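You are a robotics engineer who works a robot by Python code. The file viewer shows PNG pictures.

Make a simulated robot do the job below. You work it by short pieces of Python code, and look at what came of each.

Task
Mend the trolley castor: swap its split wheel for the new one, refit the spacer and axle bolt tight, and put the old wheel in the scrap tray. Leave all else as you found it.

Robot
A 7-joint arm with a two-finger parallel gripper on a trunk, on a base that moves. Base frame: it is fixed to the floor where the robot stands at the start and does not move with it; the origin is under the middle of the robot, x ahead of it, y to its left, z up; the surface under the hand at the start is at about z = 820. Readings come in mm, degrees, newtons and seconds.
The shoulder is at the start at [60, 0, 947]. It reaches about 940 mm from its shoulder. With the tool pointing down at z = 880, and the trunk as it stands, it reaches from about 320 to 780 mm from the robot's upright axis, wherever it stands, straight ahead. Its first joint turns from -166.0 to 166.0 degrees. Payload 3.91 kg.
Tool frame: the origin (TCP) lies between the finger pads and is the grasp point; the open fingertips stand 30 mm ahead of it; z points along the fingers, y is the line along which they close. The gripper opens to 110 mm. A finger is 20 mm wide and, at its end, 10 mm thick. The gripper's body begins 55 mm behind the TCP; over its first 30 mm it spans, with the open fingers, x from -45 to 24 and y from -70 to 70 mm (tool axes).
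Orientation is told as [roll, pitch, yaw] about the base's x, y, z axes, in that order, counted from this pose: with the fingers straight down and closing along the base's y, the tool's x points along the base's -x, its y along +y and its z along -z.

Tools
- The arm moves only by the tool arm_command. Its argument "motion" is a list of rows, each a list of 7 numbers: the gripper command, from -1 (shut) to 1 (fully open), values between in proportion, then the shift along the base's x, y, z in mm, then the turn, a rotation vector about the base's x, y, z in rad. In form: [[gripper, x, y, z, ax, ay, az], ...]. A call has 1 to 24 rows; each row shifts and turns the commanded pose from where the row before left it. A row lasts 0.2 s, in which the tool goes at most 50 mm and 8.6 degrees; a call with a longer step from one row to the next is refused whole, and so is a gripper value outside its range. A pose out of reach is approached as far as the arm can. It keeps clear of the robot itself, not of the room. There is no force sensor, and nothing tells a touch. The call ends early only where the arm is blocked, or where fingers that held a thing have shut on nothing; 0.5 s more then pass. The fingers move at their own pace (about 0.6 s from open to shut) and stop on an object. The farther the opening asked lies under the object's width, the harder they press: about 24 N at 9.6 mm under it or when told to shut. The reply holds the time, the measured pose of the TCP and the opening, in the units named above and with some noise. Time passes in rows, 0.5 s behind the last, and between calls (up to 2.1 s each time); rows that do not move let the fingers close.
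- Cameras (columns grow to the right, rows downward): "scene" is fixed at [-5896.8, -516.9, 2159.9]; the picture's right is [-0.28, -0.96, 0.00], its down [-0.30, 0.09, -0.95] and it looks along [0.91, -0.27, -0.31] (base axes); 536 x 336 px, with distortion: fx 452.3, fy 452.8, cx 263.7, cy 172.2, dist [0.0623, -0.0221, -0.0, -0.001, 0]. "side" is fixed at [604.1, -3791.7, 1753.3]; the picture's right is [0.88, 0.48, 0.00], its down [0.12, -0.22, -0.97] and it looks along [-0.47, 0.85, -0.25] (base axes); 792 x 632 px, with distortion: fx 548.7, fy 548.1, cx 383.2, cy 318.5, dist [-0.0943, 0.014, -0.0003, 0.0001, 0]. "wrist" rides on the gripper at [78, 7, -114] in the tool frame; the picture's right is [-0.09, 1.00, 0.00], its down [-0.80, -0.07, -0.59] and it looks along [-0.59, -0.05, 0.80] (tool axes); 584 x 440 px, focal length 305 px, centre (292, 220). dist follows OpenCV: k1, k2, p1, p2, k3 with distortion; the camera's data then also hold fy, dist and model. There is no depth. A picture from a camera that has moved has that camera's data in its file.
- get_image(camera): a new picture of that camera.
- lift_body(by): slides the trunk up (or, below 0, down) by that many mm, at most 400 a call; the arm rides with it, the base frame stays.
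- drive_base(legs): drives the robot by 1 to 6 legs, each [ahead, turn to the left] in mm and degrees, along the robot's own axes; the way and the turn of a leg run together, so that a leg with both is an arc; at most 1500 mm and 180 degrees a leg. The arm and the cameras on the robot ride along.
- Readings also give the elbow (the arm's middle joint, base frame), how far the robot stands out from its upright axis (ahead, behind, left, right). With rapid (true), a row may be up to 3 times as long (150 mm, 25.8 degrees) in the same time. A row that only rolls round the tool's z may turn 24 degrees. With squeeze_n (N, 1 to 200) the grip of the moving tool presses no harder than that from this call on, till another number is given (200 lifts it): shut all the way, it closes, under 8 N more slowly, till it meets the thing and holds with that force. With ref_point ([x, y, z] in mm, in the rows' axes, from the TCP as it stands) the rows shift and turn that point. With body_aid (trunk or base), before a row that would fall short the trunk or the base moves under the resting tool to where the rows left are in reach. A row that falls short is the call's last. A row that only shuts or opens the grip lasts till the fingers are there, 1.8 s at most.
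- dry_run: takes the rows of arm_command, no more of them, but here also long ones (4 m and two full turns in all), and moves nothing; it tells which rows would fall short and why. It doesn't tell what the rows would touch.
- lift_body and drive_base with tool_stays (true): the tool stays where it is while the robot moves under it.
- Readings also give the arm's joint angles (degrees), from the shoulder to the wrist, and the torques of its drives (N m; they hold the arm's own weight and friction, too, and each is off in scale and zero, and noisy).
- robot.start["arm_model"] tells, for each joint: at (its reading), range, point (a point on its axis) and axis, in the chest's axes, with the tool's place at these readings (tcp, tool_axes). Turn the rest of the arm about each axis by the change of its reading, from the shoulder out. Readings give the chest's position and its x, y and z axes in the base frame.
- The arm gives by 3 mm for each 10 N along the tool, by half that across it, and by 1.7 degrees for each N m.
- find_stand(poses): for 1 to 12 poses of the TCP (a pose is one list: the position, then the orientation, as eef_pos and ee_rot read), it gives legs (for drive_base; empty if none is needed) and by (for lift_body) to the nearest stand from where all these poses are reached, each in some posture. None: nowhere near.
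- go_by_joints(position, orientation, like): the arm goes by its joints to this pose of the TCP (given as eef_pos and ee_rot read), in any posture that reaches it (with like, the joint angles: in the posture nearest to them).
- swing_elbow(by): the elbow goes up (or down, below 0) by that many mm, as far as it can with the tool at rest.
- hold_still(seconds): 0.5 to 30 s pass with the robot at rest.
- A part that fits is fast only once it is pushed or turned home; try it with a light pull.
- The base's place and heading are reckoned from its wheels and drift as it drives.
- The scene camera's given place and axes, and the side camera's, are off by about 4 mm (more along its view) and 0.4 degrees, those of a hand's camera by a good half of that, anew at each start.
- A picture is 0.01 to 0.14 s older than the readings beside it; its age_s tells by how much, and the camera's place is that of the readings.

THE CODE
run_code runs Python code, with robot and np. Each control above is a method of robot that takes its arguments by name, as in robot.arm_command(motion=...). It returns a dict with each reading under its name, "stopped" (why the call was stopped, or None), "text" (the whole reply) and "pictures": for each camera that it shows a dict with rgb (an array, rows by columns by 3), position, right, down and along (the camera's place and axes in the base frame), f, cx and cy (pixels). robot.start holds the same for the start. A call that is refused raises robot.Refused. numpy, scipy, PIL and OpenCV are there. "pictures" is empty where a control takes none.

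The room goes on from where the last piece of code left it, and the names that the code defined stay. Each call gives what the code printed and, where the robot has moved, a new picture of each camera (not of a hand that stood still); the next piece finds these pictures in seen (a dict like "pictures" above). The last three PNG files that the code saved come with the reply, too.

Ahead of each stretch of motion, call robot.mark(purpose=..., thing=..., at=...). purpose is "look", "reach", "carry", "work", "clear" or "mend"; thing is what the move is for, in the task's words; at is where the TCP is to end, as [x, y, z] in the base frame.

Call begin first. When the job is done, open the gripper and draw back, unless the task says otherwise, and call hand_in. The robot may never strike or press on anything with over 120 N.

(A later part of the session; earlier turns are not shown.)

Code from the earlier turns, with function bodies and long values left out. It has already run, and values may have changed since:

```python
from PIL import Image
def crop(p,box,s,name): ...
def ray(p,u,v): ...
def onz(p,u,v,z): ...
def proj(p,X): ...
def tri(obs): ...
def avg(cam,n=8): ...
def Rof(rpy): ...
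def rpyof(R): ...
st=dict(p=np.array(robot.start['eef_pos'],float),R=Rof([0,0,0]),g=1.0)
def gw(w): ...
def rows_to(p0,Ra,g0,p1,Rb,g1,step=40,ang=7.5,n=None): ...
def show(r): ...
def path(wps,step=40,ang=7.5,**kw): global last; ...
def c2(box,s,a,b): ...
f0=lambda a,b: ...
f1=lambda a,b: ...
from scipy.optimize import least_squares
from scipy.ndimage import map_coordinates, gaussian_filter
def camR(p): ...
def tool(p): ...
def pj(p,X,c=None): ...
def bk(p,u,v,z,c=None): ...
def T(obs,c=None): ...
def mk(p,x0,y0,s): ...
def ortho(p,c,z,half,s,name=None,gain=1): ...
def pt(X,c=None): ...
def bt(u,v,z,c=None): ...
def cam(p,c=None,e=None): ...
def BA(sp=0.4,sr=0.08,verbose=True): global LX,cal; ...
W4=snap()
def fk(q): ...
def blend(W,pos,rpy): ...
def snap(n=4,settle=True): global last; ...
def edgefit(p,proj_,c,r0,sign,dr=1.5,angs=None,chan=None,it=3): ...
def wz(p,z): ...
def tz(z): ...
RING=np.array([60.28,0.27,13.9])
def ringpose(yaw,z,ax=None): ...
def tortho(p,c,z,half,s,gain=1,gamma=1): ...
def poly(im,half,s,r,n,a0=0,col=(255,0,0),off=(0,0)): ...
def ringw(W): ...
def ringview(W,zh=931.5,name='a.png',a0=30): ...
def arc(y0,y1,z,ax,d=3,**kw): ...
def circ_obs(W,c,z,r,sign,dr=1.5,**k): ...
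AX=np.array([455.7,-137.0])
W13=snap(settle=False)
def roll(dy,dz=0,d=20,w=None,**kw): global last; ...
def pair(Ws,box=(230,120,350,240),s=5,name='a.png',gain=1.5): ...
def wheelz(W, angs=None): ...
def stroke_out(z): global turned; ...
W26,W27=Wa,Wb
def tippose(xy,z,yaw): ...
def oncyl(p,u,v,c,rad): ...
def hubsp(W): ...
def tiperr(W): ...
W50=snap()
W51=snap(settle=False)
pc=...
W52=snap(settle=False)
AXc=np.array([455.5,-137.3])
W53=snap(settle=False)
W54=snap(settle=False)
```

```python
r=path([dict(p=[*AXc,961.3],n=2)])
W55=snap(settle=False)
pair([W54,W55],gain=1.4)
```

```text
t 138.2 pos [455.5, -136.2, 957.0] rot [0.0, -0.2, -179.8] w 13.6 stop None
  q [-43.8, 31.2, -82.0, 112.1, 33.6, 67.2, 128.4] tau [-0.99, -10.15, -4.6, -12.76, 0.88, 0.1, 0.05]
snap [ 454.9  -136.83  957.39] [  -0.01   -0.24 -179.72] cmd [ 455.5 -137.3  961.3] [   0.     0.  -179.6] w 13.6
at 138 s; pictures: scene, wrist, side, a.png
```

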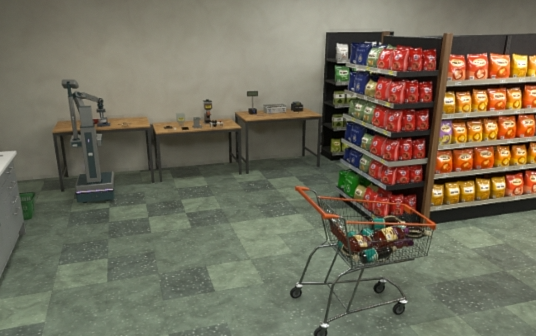

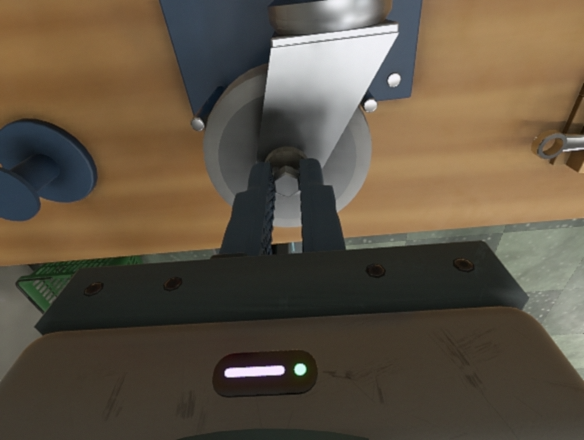

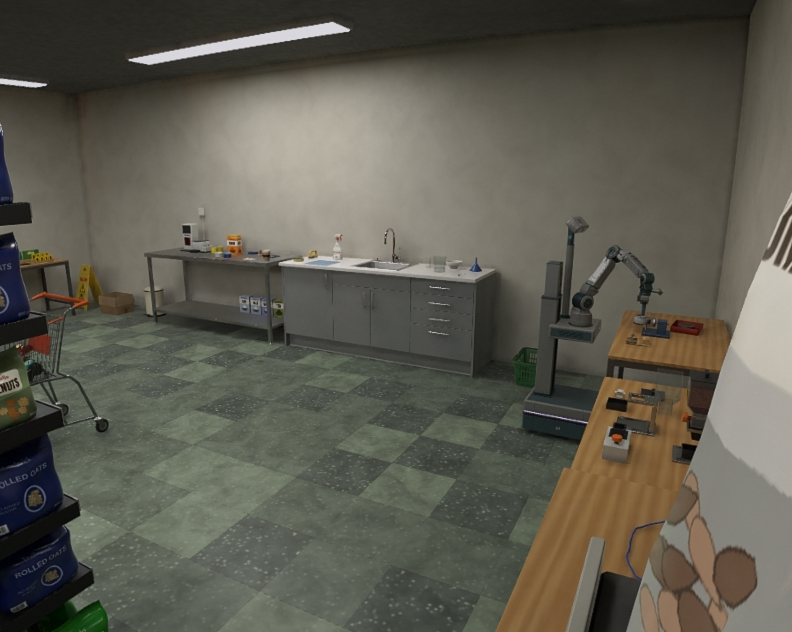

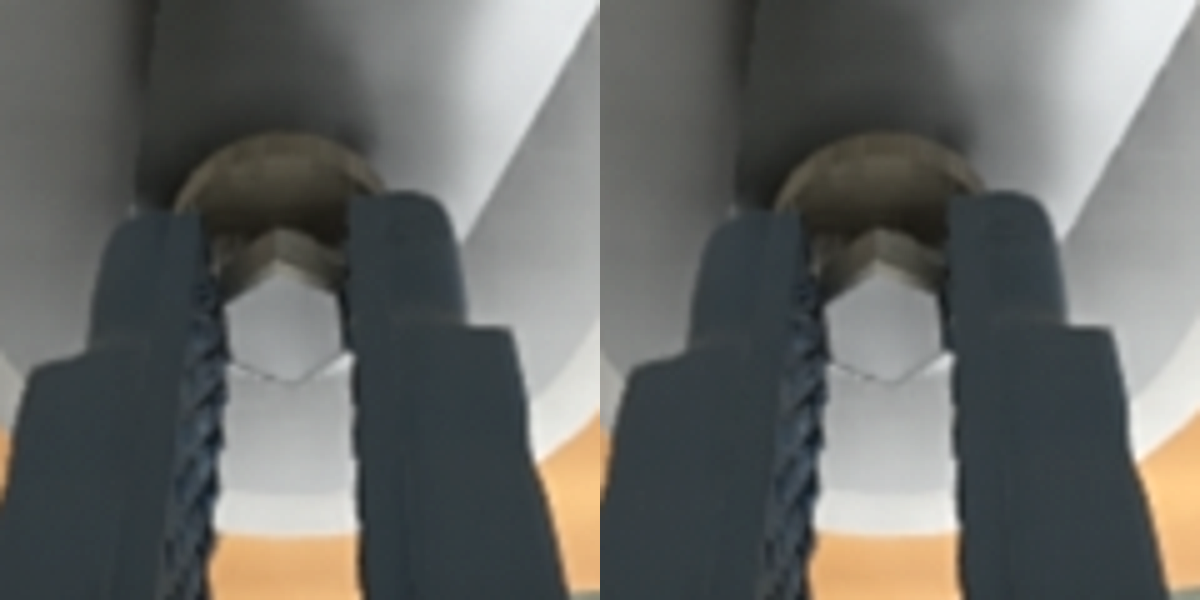

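```python
tin=300
def stroke_in(z,deg=300):
    global tin
    path([dict(p=[*AX,z],w=24,n=1),dict(n=1)])
    roll(300,d=23.1)
    Wa=snap(settle=False,n=3)
    path([dict(w=0,n=1),dict(p=[*AX,z-1.0],n=1)])
    roll(-deg,d=21.5); tin+=deg
    Wb=snap(settle=False,n=3); print('in',tin)
    return Wa,Wb
Ws=[]
for z in (958.4,957.6,956.8):
    Wa,Wb=stroke_in(z); Ws.append(Wb)
    if last['stopped'] or last['grip_width']>14.2 or abs(last['joint torques'][6])>0.2: break
pair(Ws,box=(245,135,330,215),gain=1.6)
```

```text
t 138.9 pos [456.3, -135.8, 956.4] rot [0.0, -0.2, -179.8] w 24.3 stop None
  q [-43.6, 31.4, -81.8, 111.9, 33.8, 67.3, 128.4] tau [0.51, -9.3, -4.09, -7.98, 0.03, -0.03, -0.05]
t 142.1 pos [456.1, -136.3, 956.2] rot [-0.1, 0.0, 120.3] w 24.3 stop None
  q [-2.0, 10.6, -23.5, 111.9, 4.9, 58.4, -144.1] tau [0.71, -9.81, -0.27, -9.42, -0.15, 0.13, -0.04]
snap [ 456.17 -136.17  957.24] [ -0.01   0.04 120.39] cmd [ 455.7 -137.   958.4] [  0.    0.  120.4] w 24.3
t 142.8 pos [455.7, -137.0, 956.3] rot [0.1, 0.1, 120.3] w 13.9 stop None
  q [-2.0, 10.7, -23.5, 111.9, 4.8, 58.5, -144.0] tau [-0.22, -8.85, 0.77, -9.5, 0.64, -0.66, 0.0]
t 146.1 pos [455.8, -136.9, 955.7] rot [0.0, 0.1, 180.1] w 13.9 stop None
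  q [-43.6, 31.0, -81.6, 112.2, 33.7, 66.9, 128.7] tau [-0.96, -9.45, -2.88, -9.71, 1.24, 0.0, 0.04]
snap [ 455.27 -137.43  956.45] [  -0.03    0.09 -179.92] cmd [ 455.7 -137.   957.4] [   0.     0.  -179.6] w 13.9
in 600
t 146.8 pos [457.8, -135.4, 957.0] rot [0.0, 0.1, 180.1] w 23.7 stop None
  q [-43.6, 31.1, -81.6, 112.0, 33.8, 66.9, 128.8] tau [0.55, -9.11, -3.9, -7.93, -0.06, -0.05, -0.08]
t 149.9 pos [456.6, -135.7, 956.8] rot [-0.1, 0.1, 120.2] w 23.7 stop None
  q [-2.9, 10.6, -24.6, 112.2, 5.2, 58.0, -144.3] tau [0.04, -9.79, -0.3, -9.4, 0.05, -0.06, 0.05]
snap [ 456.46 -136.44  956.63] [ -0.13   0.15 120.35] cmd [ 455.7 -137.   957.6] [  0.    0.  120.4] w 23.7
t 150.7 pos [455.2, -136.5, 955.3] rot [0.0, 0.1, 120.2] w 13.5 stop None
  q [-3.0, 10.7, -24.6, 112.2, 5.1, 58.1, -144.3] tau [-0.22, -8.59, 1.01, -8.85, 0.61, -0.72, 0.02]
t 153.9 pos [455.7, -138.2, 955.8] rot [-0.1, -0.3, -179.6] w 13.5 stop None
  q [-43.2, 30.9, -81.1, 112.2, 33.4, 66.8, 128.5] tau [-0.75, -9.02, -2.99, -9.69, 1.22, -0.35, 0.07]
snap [ 455.34 -138.07  954.95] [  -0.14   -0.29 -179.58] cmd [ 455.7 -137.   956.6] [   0.     0.  -179.6] w 13.5
in 900
t 154.7 pos [456.9, -135.8, 956.1] rot [0.0, -0.2, -179.7] w 23.7 stop None
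  q [-43.5, 30.8, -81.2, 112.3, 33.5, 66.6, 128.7] tau [0.57, -9.29, -3.87, -8.02, -0.06, 0.0, -0.04]
t 157.7 pos [457.1, -135.8, 954.4] rot [0.2, 0.0, 120.3] w 23.7 stop None
  q [-0.7, 10.8, -21.8, 112.2, 4.4, 58.0, -143.5] tau [0.19, -10.6, -0.36, -9.02, -0.09, 0.0, -0.03]
snap [ 457.21 -135.95  954.46] [  0.2    0.06 120.37] cmd [ 455.7 -137.   956.8] [  0.    0.  120.4] w 23.7
t 158.5 pos [454.3, -137.3, 955.1] rot [0.4, 0.1, 120.4] w 13.9 stop None
  q [-0.7, 10.7, -21.9, 112.3, 4.3, 58.0, -143.5] tau [-0.39, -10.09, 0.96, -10.39, 0.63, -0.45, 0.0]
t 161.8 pos [458.4, -138.5, 955.6] rot [0.1, 0.3, 179.9] w 12.2 stop None
  q [-43.2, 30.1, -80.4, 112.3, 33.0, 65.8, 129.5] tau [-1.13, -8.75, -3.12, -7.79, 0.51, 0.8, 0.03]
snap [ 458.28 -138.31  954.45] [  0.05   0.3  179.95] cmd [ 455.7 -137.   955.8] [   0.     0.  -179.6] w 12.2
in 1200
at 162 s; pictures: scene, wrist, side, a.png
```

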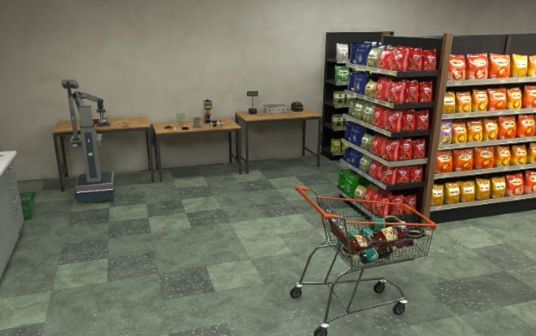

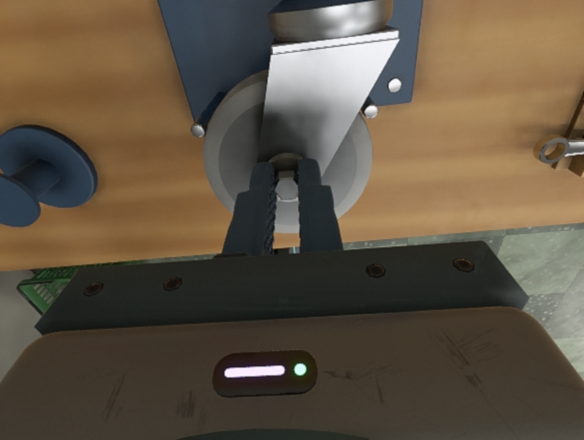

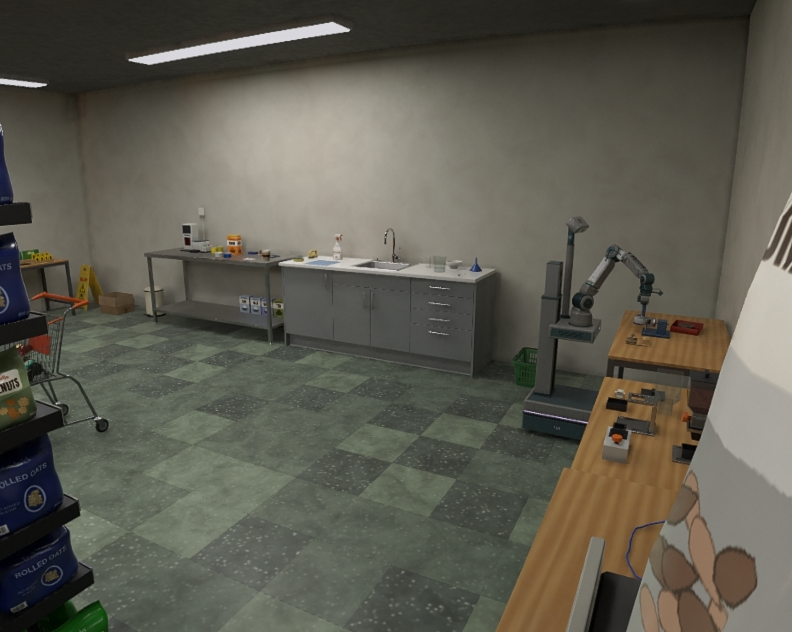

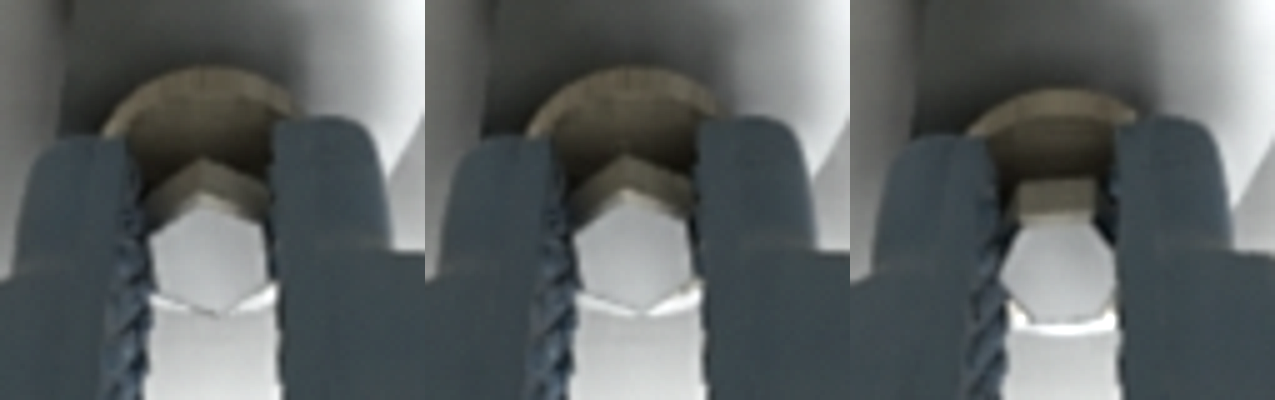

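```python
W56=Wb; W56a=Wa
AX2=np.array([455.1,-137.9])
r=path([dict(p=[*AX2,956.8],w=24,n=1),dict(n=1)])
W57=snap(settle=False)
r=roll(270,d=23)
W58=snap()
def hexview(Ws,zs=(923.5,933.3),name='a.png',gain=1.6):
    rows=[]
    for W in Ws:
        z=W['tl'][0][2]
        rows.append(np.hstack([poly(tortho(W,(0,0),z-zs[0],18,12,gain),18,12,13.1,60),poly(tortho(W,(0,0),z-zs[1],18,12,gain),18,12,7.5,6)]))
    Image.fromarray(np.vstack(rows)).save(name)
hexview([W56a,W57,W58])
```

```text
t 162.6 pos [455.6, -137.6, 954.1] rot [-0.1, 0.0, -180.0] w 23.9 stop None
  q [-43.0, 30.0, -80.4, 112.3, 32.7, 66.1, 129.4] tau [0.6, -9.16, -3.41, -8.39, -0.08, 0.0, -0.05]
snap [ 455.66 -137.6   954.52] [  -0.06   -0.01 -179.91] cmd [ 455.1 -137.9  956.8] [   0.     0.  -179.6] w 23.9
t 165.6 pos [455.8, -137.3, 954.5] rot [-0.2, 0.2, 90.3] w 23.9 stop None
  q [-4.8, 10.9, -26.7, 112.4, 5.6, 57.8, -114.7] tau [0.03, -9.99, -0.43, -9.53, -0.17, 0.07, 0.0]
snap [ 455.42 -136.98  953.78] [-0.07  0.28 90.22] cmd [ 455.1 -137.9  956.8] [ 0.   0.  90.4] w 23.9
at 166 s; pictures: scene, wrist, side, a.png
```

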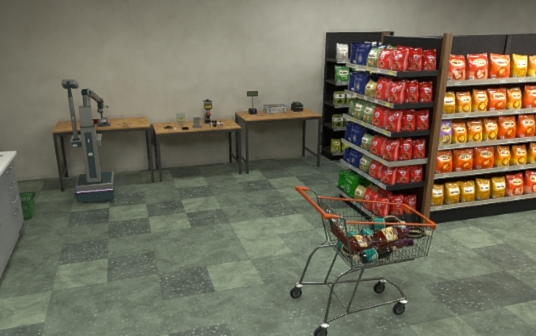

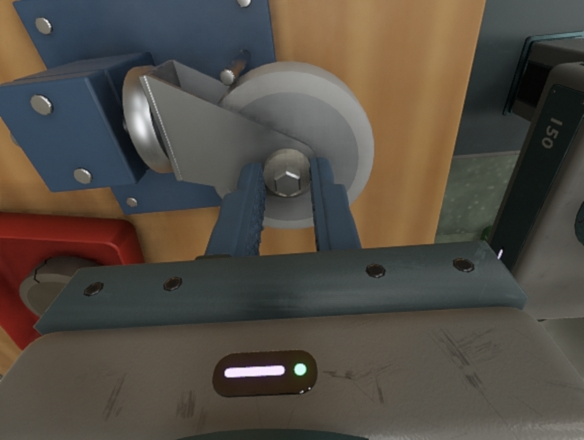

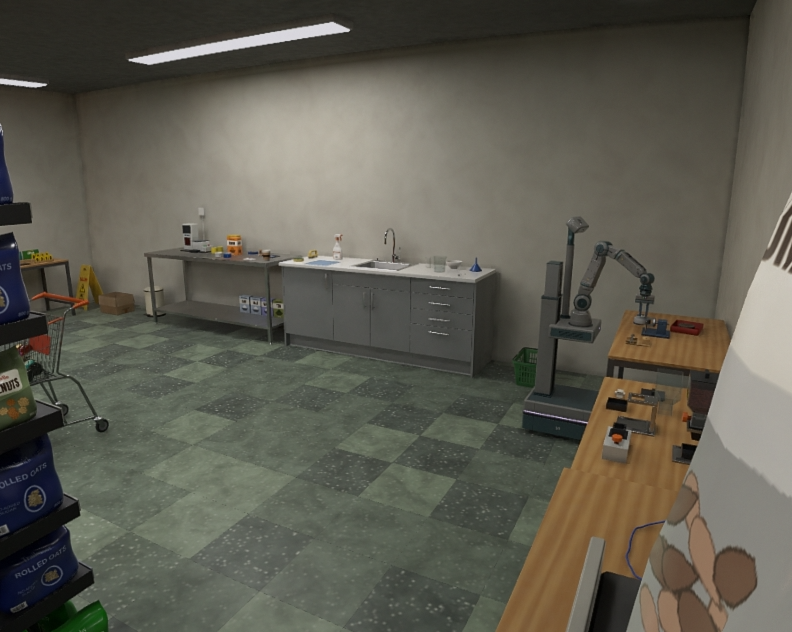

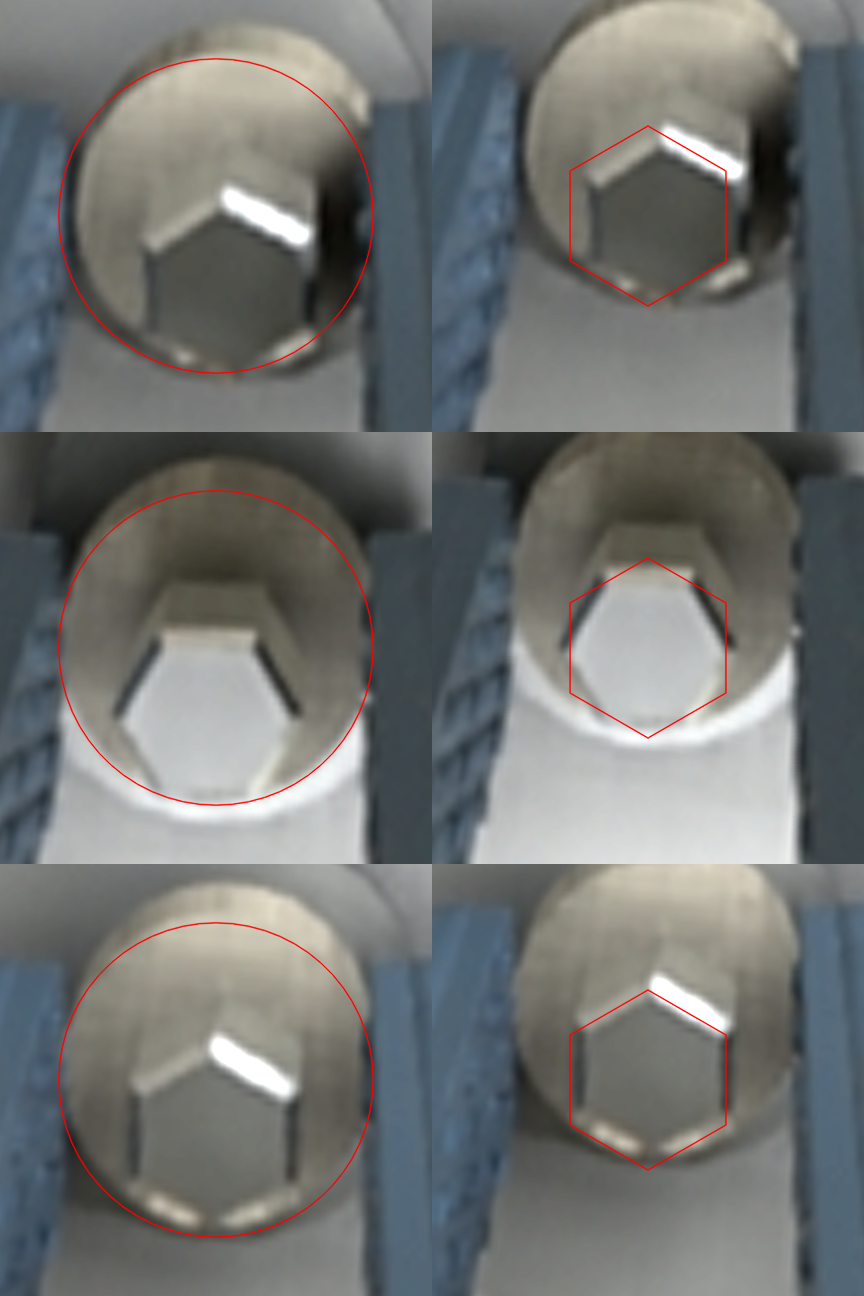

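```python
AX2=np.array([454.9,-138.0])
r=path([dict(p=[*AX2,958.6],w=20,n=1),dict(w=0,n=1)])
W59=snap(settle=False)
r=roll(-270,d=19.5); tin+=270
W60=snap(settle=False)
pair([W59,W60],gain=1.5)
```

```text
t 166.9 pos [455.6, -136.7, 954.8] rot [-0.1, 0.3, 90.2] w 14.0 stop None
  q [-4.8, 10.8, -26.7, 112.4, 5.5, 58.0, -114.5] tau [0.36, -11.08, -0.07, -11.63, 0.25, -0.26, -0.07]
snap [ 455.13 -136.72  954.13] [-0.02  0.27 90.22] cmd [ 454.9 -138.   958.6] [ 0.   0.  90.4] w 14.0
t 170.0 pos [456.0, -136.3, 954.8] rot [-0.1, -0.3, 179.8] w 14.0 stop None
  q [-42.6, 29.2, -79.3, 112.2, 31.6, 65.8, 130.7] tau [-0.22, -9.98, -4.26, -12.86, 0.84, -0.7, 0.02]
snap [ 455.27 -137.14  954.99] [ -0.07  -0.29 179.81] cmd [ 454.9 -138.   958.6] [   0.     0.  -179.6] w 14.0
at 170 s; pictures: scene, wrist, side, a.png
```

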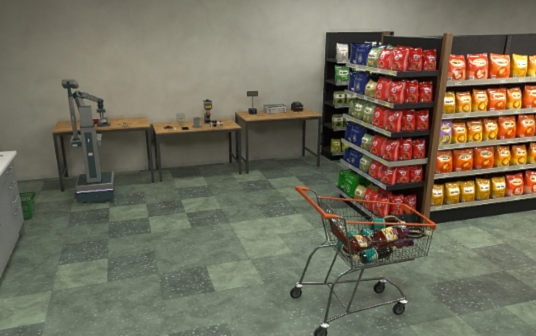

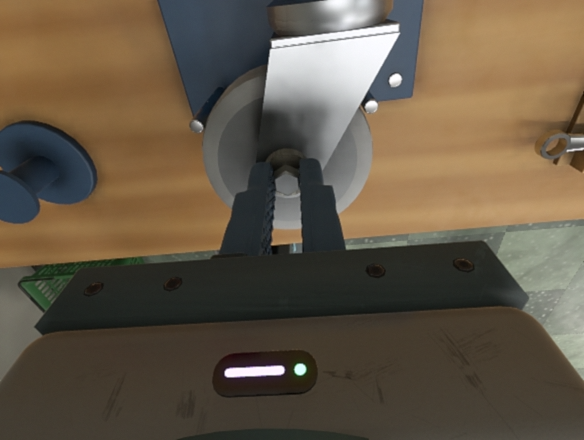

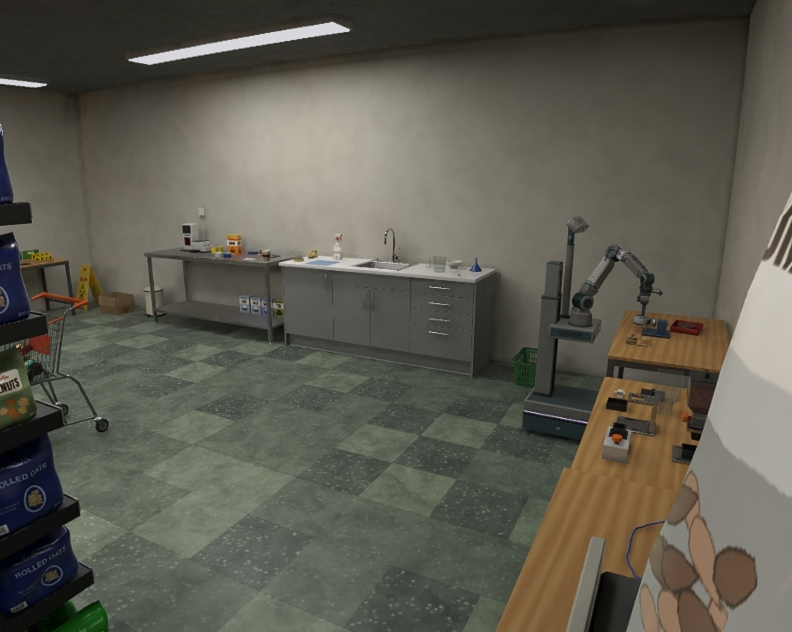

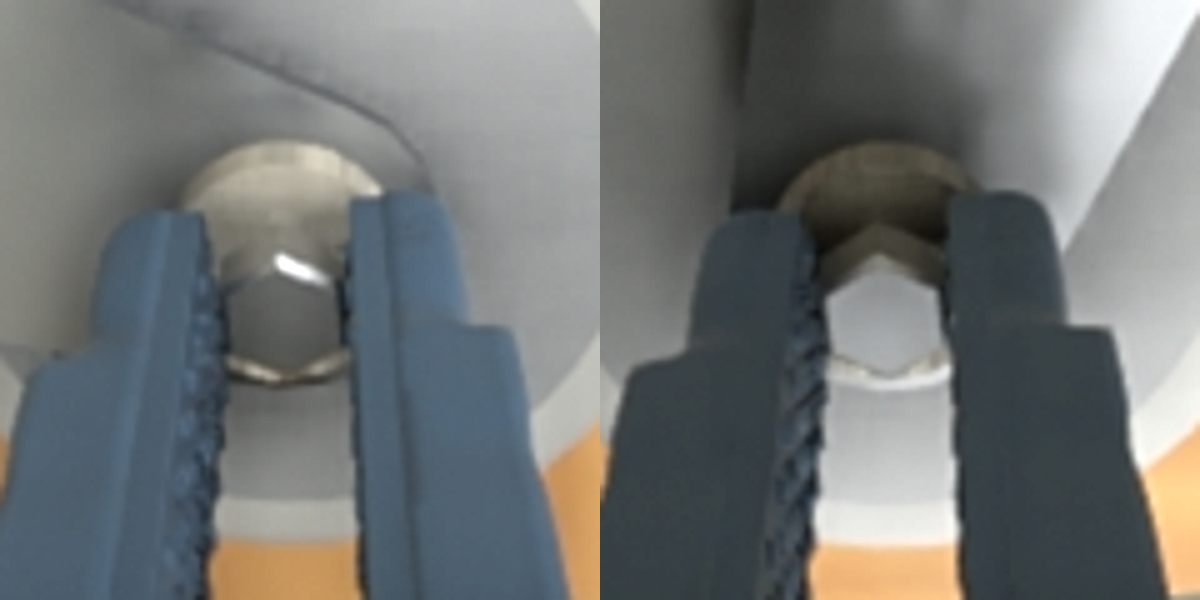

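```python
AX2=np.array([455.2,-137.7])
path([dict(p=[*AX2,957.0],w=24,n=1),dict(n=1)])
roll(300,d=23.1)
W61=snap(settle=False,n=3)
path([dict(w=0,n=1)])
Ws=[]
for dg in (170,65,65):
    roll(-dg,d=19); tin+=dg; Ws.append(snap(settle=False,n=3))
    if last['stopped'] or not 13.2<last['grip_width']<14.3 or abs(last['joint torques'][6])>0.15: break
print(tin)
pair(Ws,box=(245,135,330,215),gain=1.6)
```

```text
t 170.8 pos [456.4, -136.5, 955.8] rot [0.0, 0.3, -179.6] w 24.0 stop None
  q [-42.9, 28.9, -79.4, 112.3, 31.6, 65.3, 130.4] tau [0.51, -9.09, -3.22, -8.23, -0.13, -0.11, -0.06]
t 173.9 pos [455.5, -137.1, 953.4] rot [-0.1, 0.0, 120.2] w 24.0 stop None
  q [0.0, 10.5, -21.3, 112.3, 4.5, 58.0, -143.6] tau [0.11, -10.28, 0.34, -9.05, -0.15, 0.1, -0.01]
snap [ 455.24 -136.92  954.19] [ -0.06   0.01 120.27] cmd [ 455.2 -137.7  957. ] [  0.    0.  120.4] w 24.0
t 174.4 pos [455.2, -137.1, 953.4] rot [-0.1, 0.0, 120.2] w 14.0 stop None
  q [0.0, 10.5, -21.3, 112.3, 4.5, 58.0, -143.7] tau [0.13, -10.0, -0.25, -10.11, 0.02, 0.04, 0.05]
t 176.6 pos [455.6, -137.6, 952.9] rot [-0.1, 0.0, -50.0] w 14.0 stop None
  q [-22.8, 14.0, -47.9, 112.4, 12.0, 58.7, 19.4] tau [-0.7, -9.76, -0.22, -10.58, 0.75, -0.08, 0.04]
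snap [ 456.09 -137.25  953.3 ] [ -0.09  -0.04 -49.99] cmd [ 455.2 -137.7  957. ] [  0.    0.  -49.6] w 14.0
t 177.8 pos [455.4, -137.5, 952.9] rot [-0.1, -0.2, -115.0] w 14.0 stop None
  q [-33.0, 18.1, -61.5, 112.3, 18.1, 60.3, 78.5] tau [-0.99, -8.77, -1.11, -10.56, 0.83, 0.07, 0.02]
snap [ 455.83 -137.34  953.52] [  -0.13   -0.18 -114.91] cmd [ 455.2 -137.7  957. ] [   0.     0.  -114.6] w 14.0
t 179.0 pos [455.2, -137.3, 952.9] rot [0.0, 0.0, -180.0] w 14.0 stop None
  q [-42.7, 28.2, -78.6, 112.5, 30.7, 64.9, 131.4] tau [-0.47, -10.71, -2.58, -10.74, 0.79, 0.16, -0.03]
snap [ 455.17 -137.9   953.4 ] [   0.07   -0.01 -179.96] cmd [ 455.2 -137.7  957. ] [   0.     0.  -179.6] w 14.0
1770
at 179 s; pictures: scene, wrist, side, a.png
```

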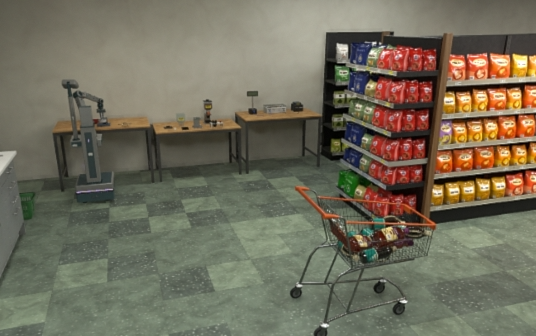

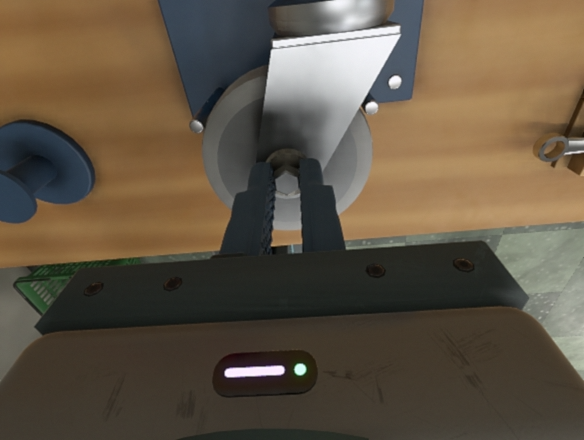

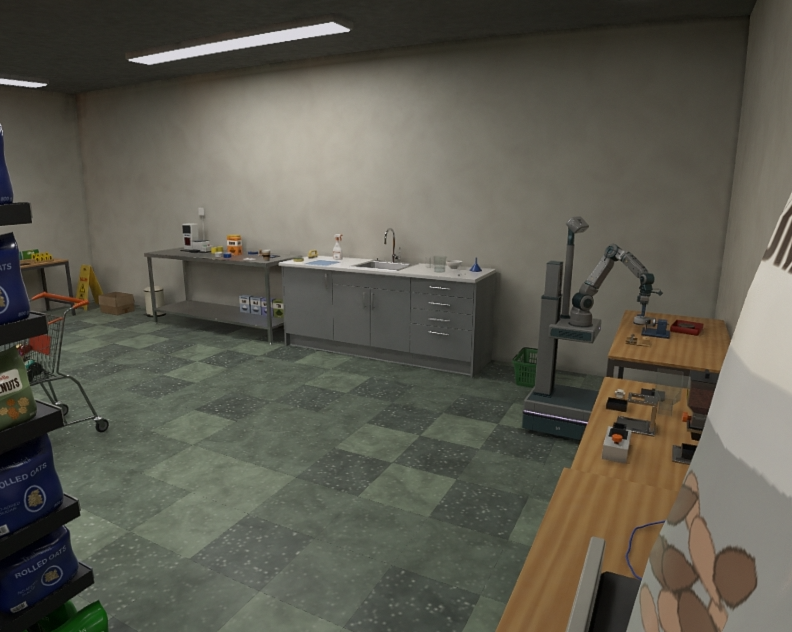

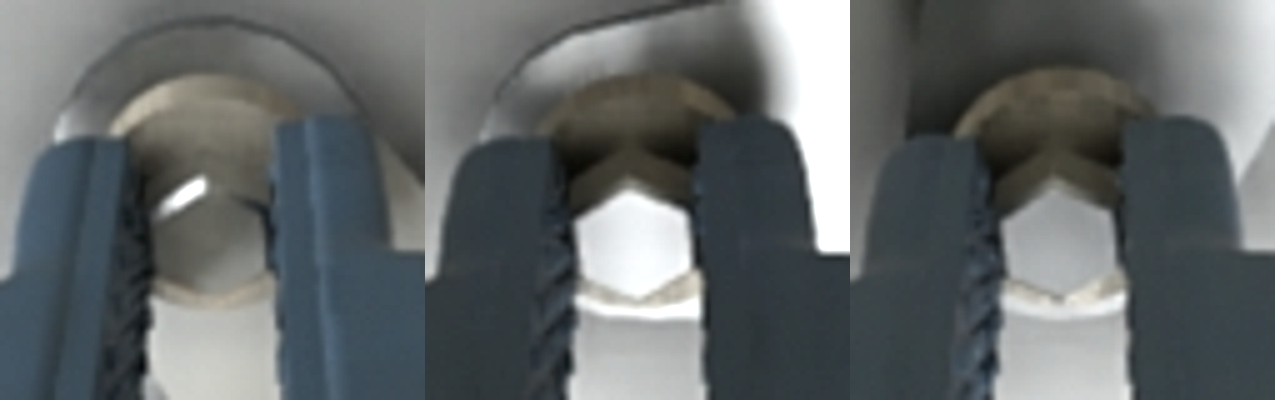

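```python
W62=Ws[-1]
def shift(Wa,Wb,box,init=(0,0)):
    A=Wa['f32'].mean(2);B=Wb['f32'].mean(2); yy,xx=np.mgrid[box[1]:box[3],box[0]:box[2]].astype(float); a=A[box[1]:box[3],box[0]:box[2]]; a=(a-a.mean())/a.std()
    def f(x):
        b=map_coordinates(B[100:260,200:380],[yy+x[1]-100,xx+x[0]-200],order=3); return ((b-b.mean())/b.std()-a).ravel()
    s=least_squares(f,np.array(init)+.01,diff_step=None); return s.x,round(s.cost/a.size,3)
for n,W in [('300',W54),('1470',W60),('1770',W62)]:
    print(n,'hex',shift(W13,W,(277,168,297,182),(0,-1)),'spacer',shift(W13,W,(277,146,297,157),(0,-2)),'fork',shift(W13,W,(279,198,298,204),(0,-2)))
pair([W13,W60,W62],box=(265,140,310,210),s=9,gain=1.5)
```

```text
300 hex (array([-0.12,  0.26]), np.float32(0.014)) spacer (array([ 1.38, -4.64]), np.float32(0.179)) fork (array([ 1.54, -0.66]), np.float32(1.602))
1470 hex (array([-0.31, -1.11]), np.float32(0.008)) spacer (array([ 1.66, -2.72]), np.float32(0.134)) fork (array([ 0.84, -2.23]), np.float32(0.045))
1770 hex (array([-0.15, -1.42]), np.float32(0.004)) spacer (array([ 3.21, -2.7 ]), np.float32(0.164)) fork (array([-0.3 , -1.55]), np.float32(0.027))
at 179 s; pictures: a.png
```

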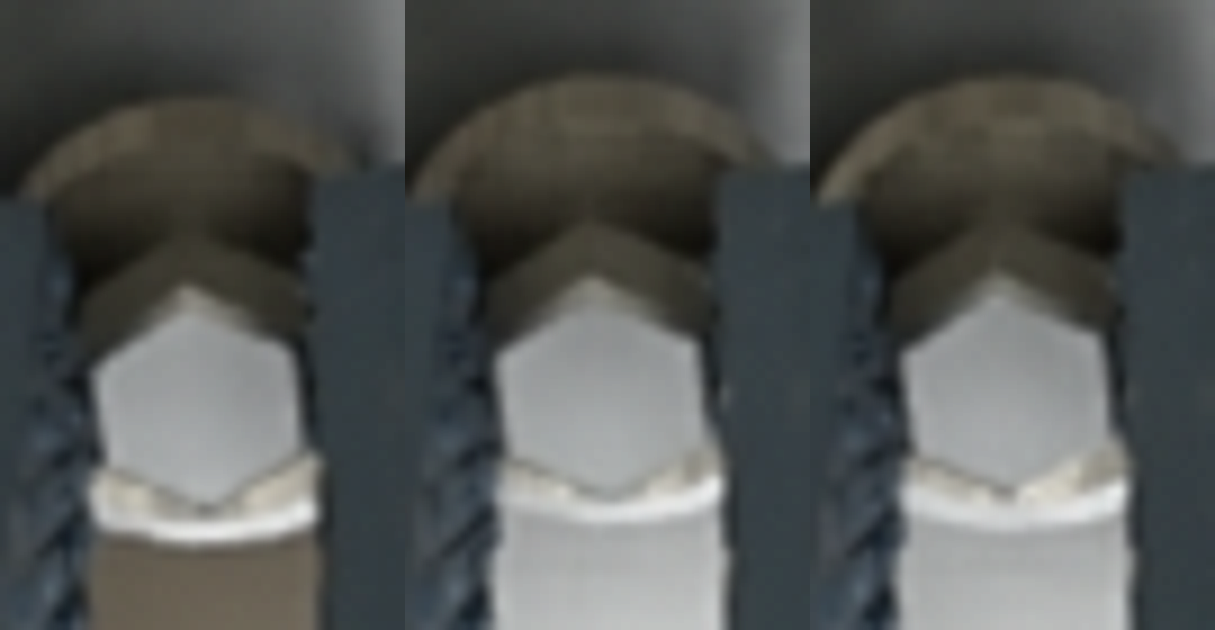

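```python
path([dict(p=[*AX2,958.3],w=24,n=1),dict(n=1)])
roll(180,d=23.1)
W63=snap(settle=False,n=3)
path([dict(w=0,n=1)]); w0=last['grip_width']
Ws=[]
for dg in (50,25,25,20,20,20,20):
    roll(-dg,d=13); tin+=dg; Ws.append(snap(settle=False,n=3))
    if last['stopped'] or abs(last['grip_width']-w0)>0.3 or abs(last['joint torques'][6])>0.14: break
print(tin)
pair(Ws[-3:],box=(245,135,330,215),gain=1.6)
```

```text
t 179.7 pos [456.3, -135.5, 957.0] rot [0.1, 0.0, 179.8] w 23.7 stop None
  q [-42.9, 28.2, -78.9, 112.2, 30.6, 65.2, 131.7] tau [0.45, -8.86, -3.56, -8.43, -0.11, 0.01, -0.07]
t 181.9 pos [455.2, -137.1, 957.2] rot [0.0, 0.0, 0.2] w 23.7 stop None
  q [-15.9, 12.3, -39.6, 112.1, 9.1, 58.7, -28.1] tau [0.3, -9.5, -0.63, -8.85, -0.2, 0.0, -0.02]
snap [ 455.8  -136.64  957.08] [-0.    0.02  0.29] cmd [ 455.2 -137.7  958.3] [0.  0.  0.4] w 23.7
t 182.5 pos [455.2, -137.3, 957.2] rot [-0.1, 0.0, 0.2] w 13.8 stop None
  q [-15.9, 12.2, -39.7, 112.1, 9.0, 58.7, -28.1] tau [0.18, -9.08, -0.49, -9.48, -0.07, 0.17, 0.04]
t 183.7 pos [455.1, -137.6, 957.0] rot [-0.2, 0.0, -49.9] w 13.8 stop None
  q [-21.5, 13.5, -46.5, 112.1, 11.3, 59.1, 19.8] tau [0.24, -9.1, -0.96, -9.3, -0.04, -0.17, 0.02]
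snap [ 455.56 -137.52  956.81] [ -0.14  -0.   -49.83] cmd [ 455.2 -137.7  958.3] [  0.    0.  -49.6] w 13.8
t 184.6 pos [455.0, -137.5, 957.0] rot [-0.2, -0.1, -74.9] w 13.1 stop None
  q [-26.7, 15.1, -53.0, 112.1, 13.8, 59.6, 42.5] tau [0.29, -8.37, -1.22, -9.62, 0.11, 0.04, 0.01]
snap [ 455.84 -137.29  957.04] [ -0.16  -0.   -74.91] cmd [ 455.2 -137.7  958.3] [  0.    0.  -74.6] w 13.1
1845
at 185 s; pictures: scene, wrist, side, a.png
```

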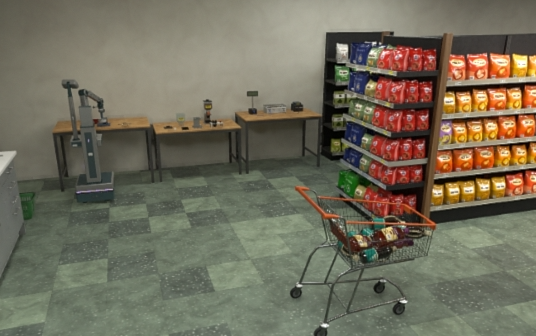

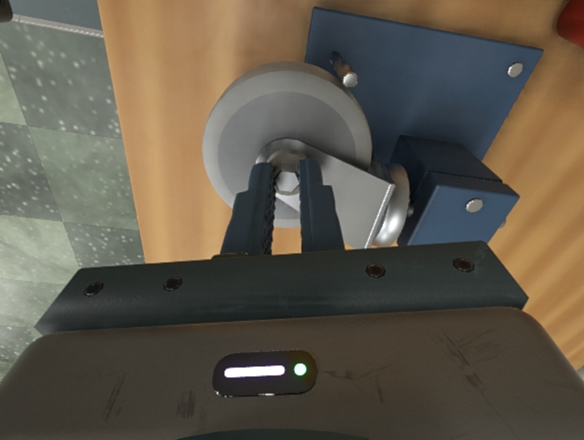

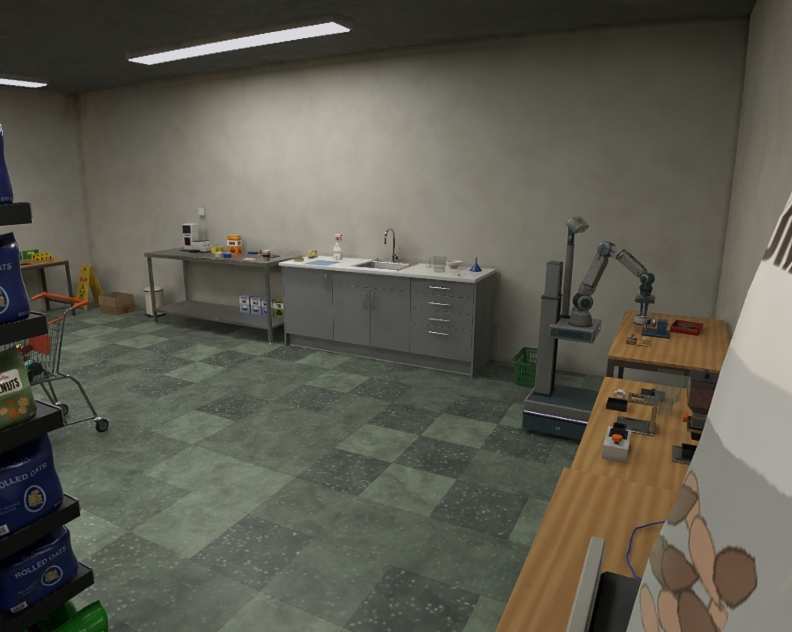

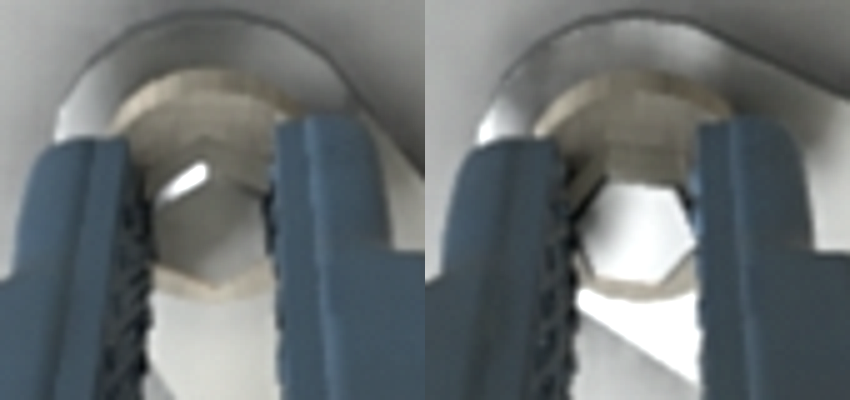

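```python
robot.mark(purpose='reach',thing='spanner',at=[421,-402,864])
r=path([dict(w=28,n=1),dict(p=[455,-138,976],rpy=[0,0,-78],step=12)])
W64=snap(settle=False)
r=path([dict(p=[450,-185,988],rpy=[0,0,-81]),dict(p=[430,-340,950],rpy=[0,0,-88]),dict(p=[421,-396,905],rpy=[0,0,-89.5]),dict(p=[420.6,-401.5,888],step=17)])
W65=snap()
Image.fromarray(np.vstack([ortho(W,(421,-420),847,(30,105),6) for W in (W4,W65)])).save('a.png')
Image.fromarray(poly(ortho(W64,AX,931,15,25,gain=1.2),15,25,7.5,6,-13)).save('b.png')
print(edgefit(W65,wz(W65,849),[420.5,-341.5],7.4,-1,1.5)[:3])
```

```text
t 185.8 pos [456.0, -136.7, 974.9] rot [-0.1, 0.0, -78.1] w 28.4 stop None
  q [-28.0, 13.6, -54.1, 110.4, 12.4, 62.2, 47.0] tau [0.34, -7.98, -1.07, -9.33, 0.03, 0.11, -0.07]
snap [ 456.61 -137.54  974.4 ] [ -0.05  -0.   -78.1 ] cmd [ 455. -138.  976.] [  0.   0. -78.] w 28.4
t 188.5 pos [420.1, -400.6, 885.6] rot [-0.2, 0.3, -89.6] w 28.4 stop None
  q [15.8, 39.4, -47.7, 92.6, 31.8, 62.8, 17.5] tau [-0.06, -15.71, -3.38, -8.15, -0.02, -0.03, 0.05]
snap [ 421.37 -400.31  886.27] [ -0.11   0.29 -89.6 ] cmd [ 420.6 -401.5  888. ] [  0.    0.  -89.5] w 28.4
(array([ 420.18, -340.49]), np.float64(7.328451877899427), np.float64(0.07703684287084522))
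at 189 s; pictures: scene, wrist, side, a.png, b.png
```

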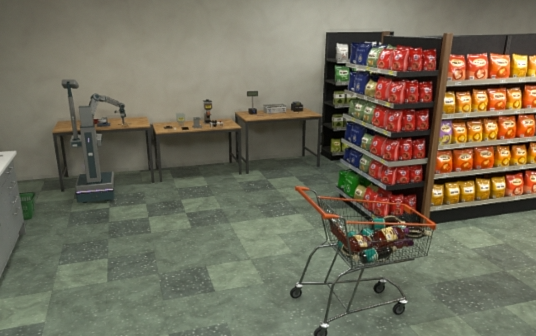

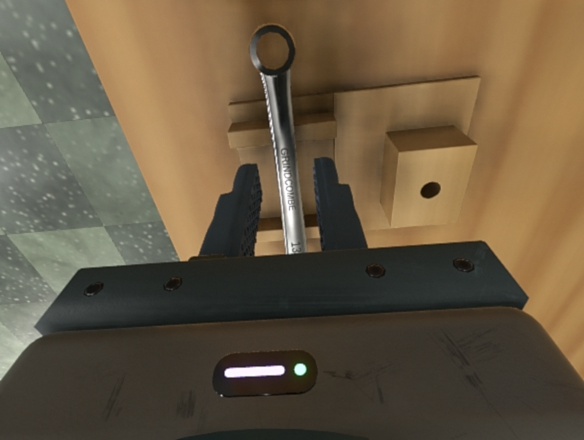

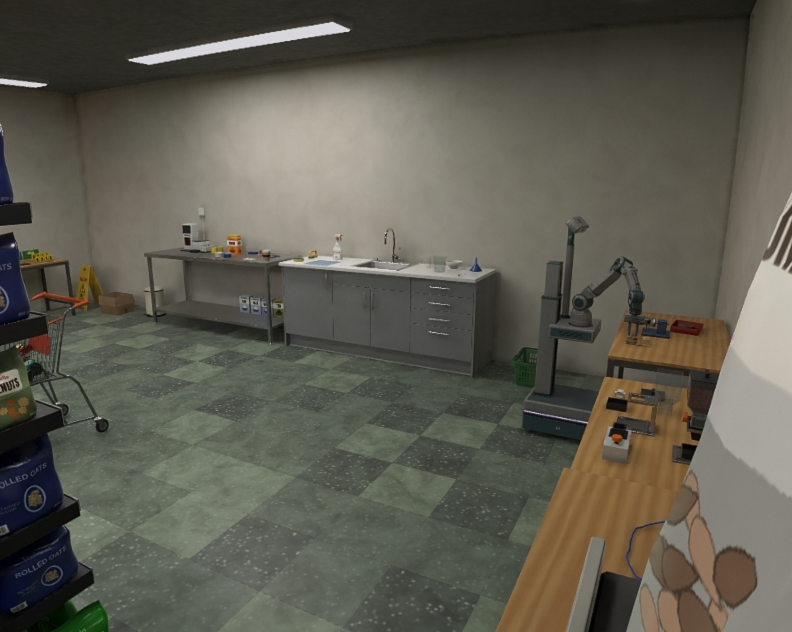

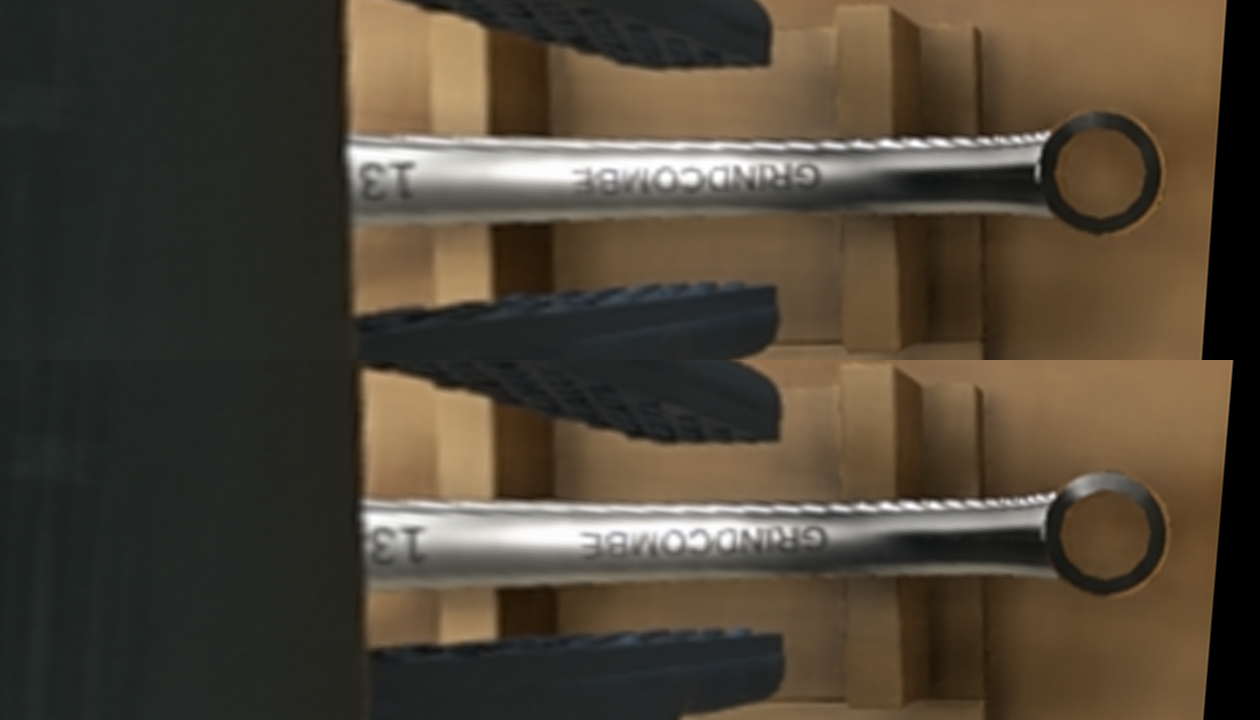

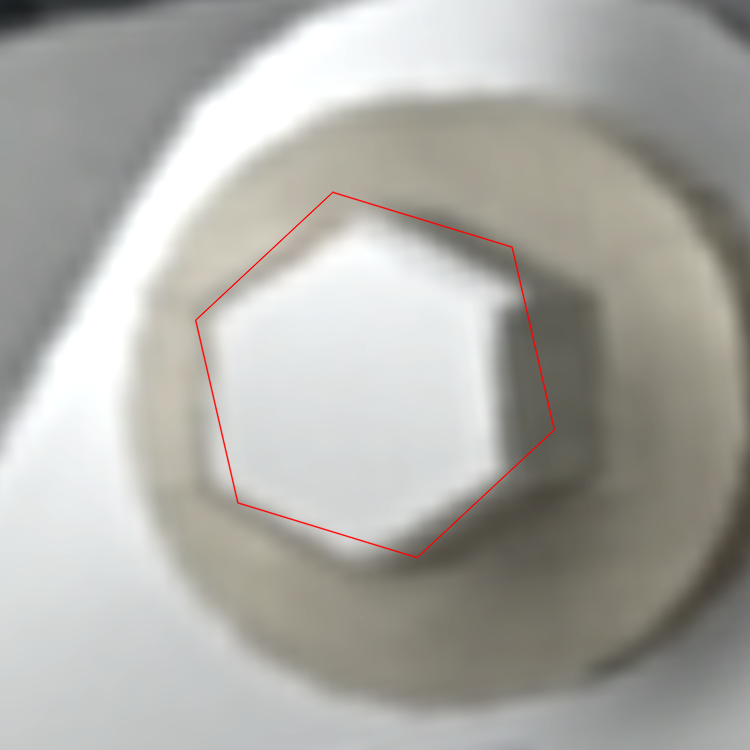

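```python
r=path([dict(p=[420.7,-401.8,865],rpy=[0,0,-89],w=24,step=12),dict(w=0,n=1),dict(n=1)])
W66=snap(settle=False)
zr=W66['tl'][0][2]-849.0
c=edgefit(W66,tz(zr),RING[:2],7.4,-1,1.5); print(zr,c[:3])
RING=np.r_[c[0],zr]; SP2=st['p'].copy()
assert 11.5<last['grip_width']<13.5
axc=np.array([455.4,-137.4])
w=ringpose(-92,960,axc)
robot.mark(purpose='carry',thing='spanner to the axle bolt',at=[float(x) for x in w['p']])
r=path([dict(p=[420.7,-401.8,890],step=15),dict(p=[426,-370,950]),dict(p=[448,-245,982],rpy=[0,0,-91]),dict(p=w['p']+[0,-6,10],rpy=[0,0,-92]),dict(**w,step=7)])
W67=snap(); ringview(W67,931.2); print(ringw(W67))
```

```text
t 190.4 pos [422.9, -400.6, 863.4] rot [0.3, 0.2, -89.0] w 12.8 stop None
  q [16.7, 40.7, -46.1, 94.2, 33.3, 59.7, 15.8] tau [0.83, -15.92, -3.48, -8.76, -0.04, 0.14, -0.04]
snap [ 422.36 -401.38  863.63] [  0.31   0.14 -89.  ] cmd [ 420.7 -401.8  865. ] [  0.   0. -89.] w 12.8
14.633776965642255 (array([60.5 ,  0.23]), np.float64(7.373703855951751), np.float64(0.07723912582378167))
t 193.3 pos [454.2, -197.1, 958.3] rot [-0.3, 0.0, -92.3] w 12.8 stop None
  q [-20.5, 20.7, -57.7, 107.8, 19.6, 62.3, 47.5] tau [0.1, -9.45, -1.87, -9.08, 0.02, -0.05, 0.07]
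snap [ 454.78 -197.71  958.45] [ -0.2   -0.03 -92.24] cmd [ 453.06 -197.85  960.  ] [  0.   0. -92.] w 12.8
[ 457.32 -137.28  943.78]
at 194 s; pictures: scene, wrist, side, a.png
```

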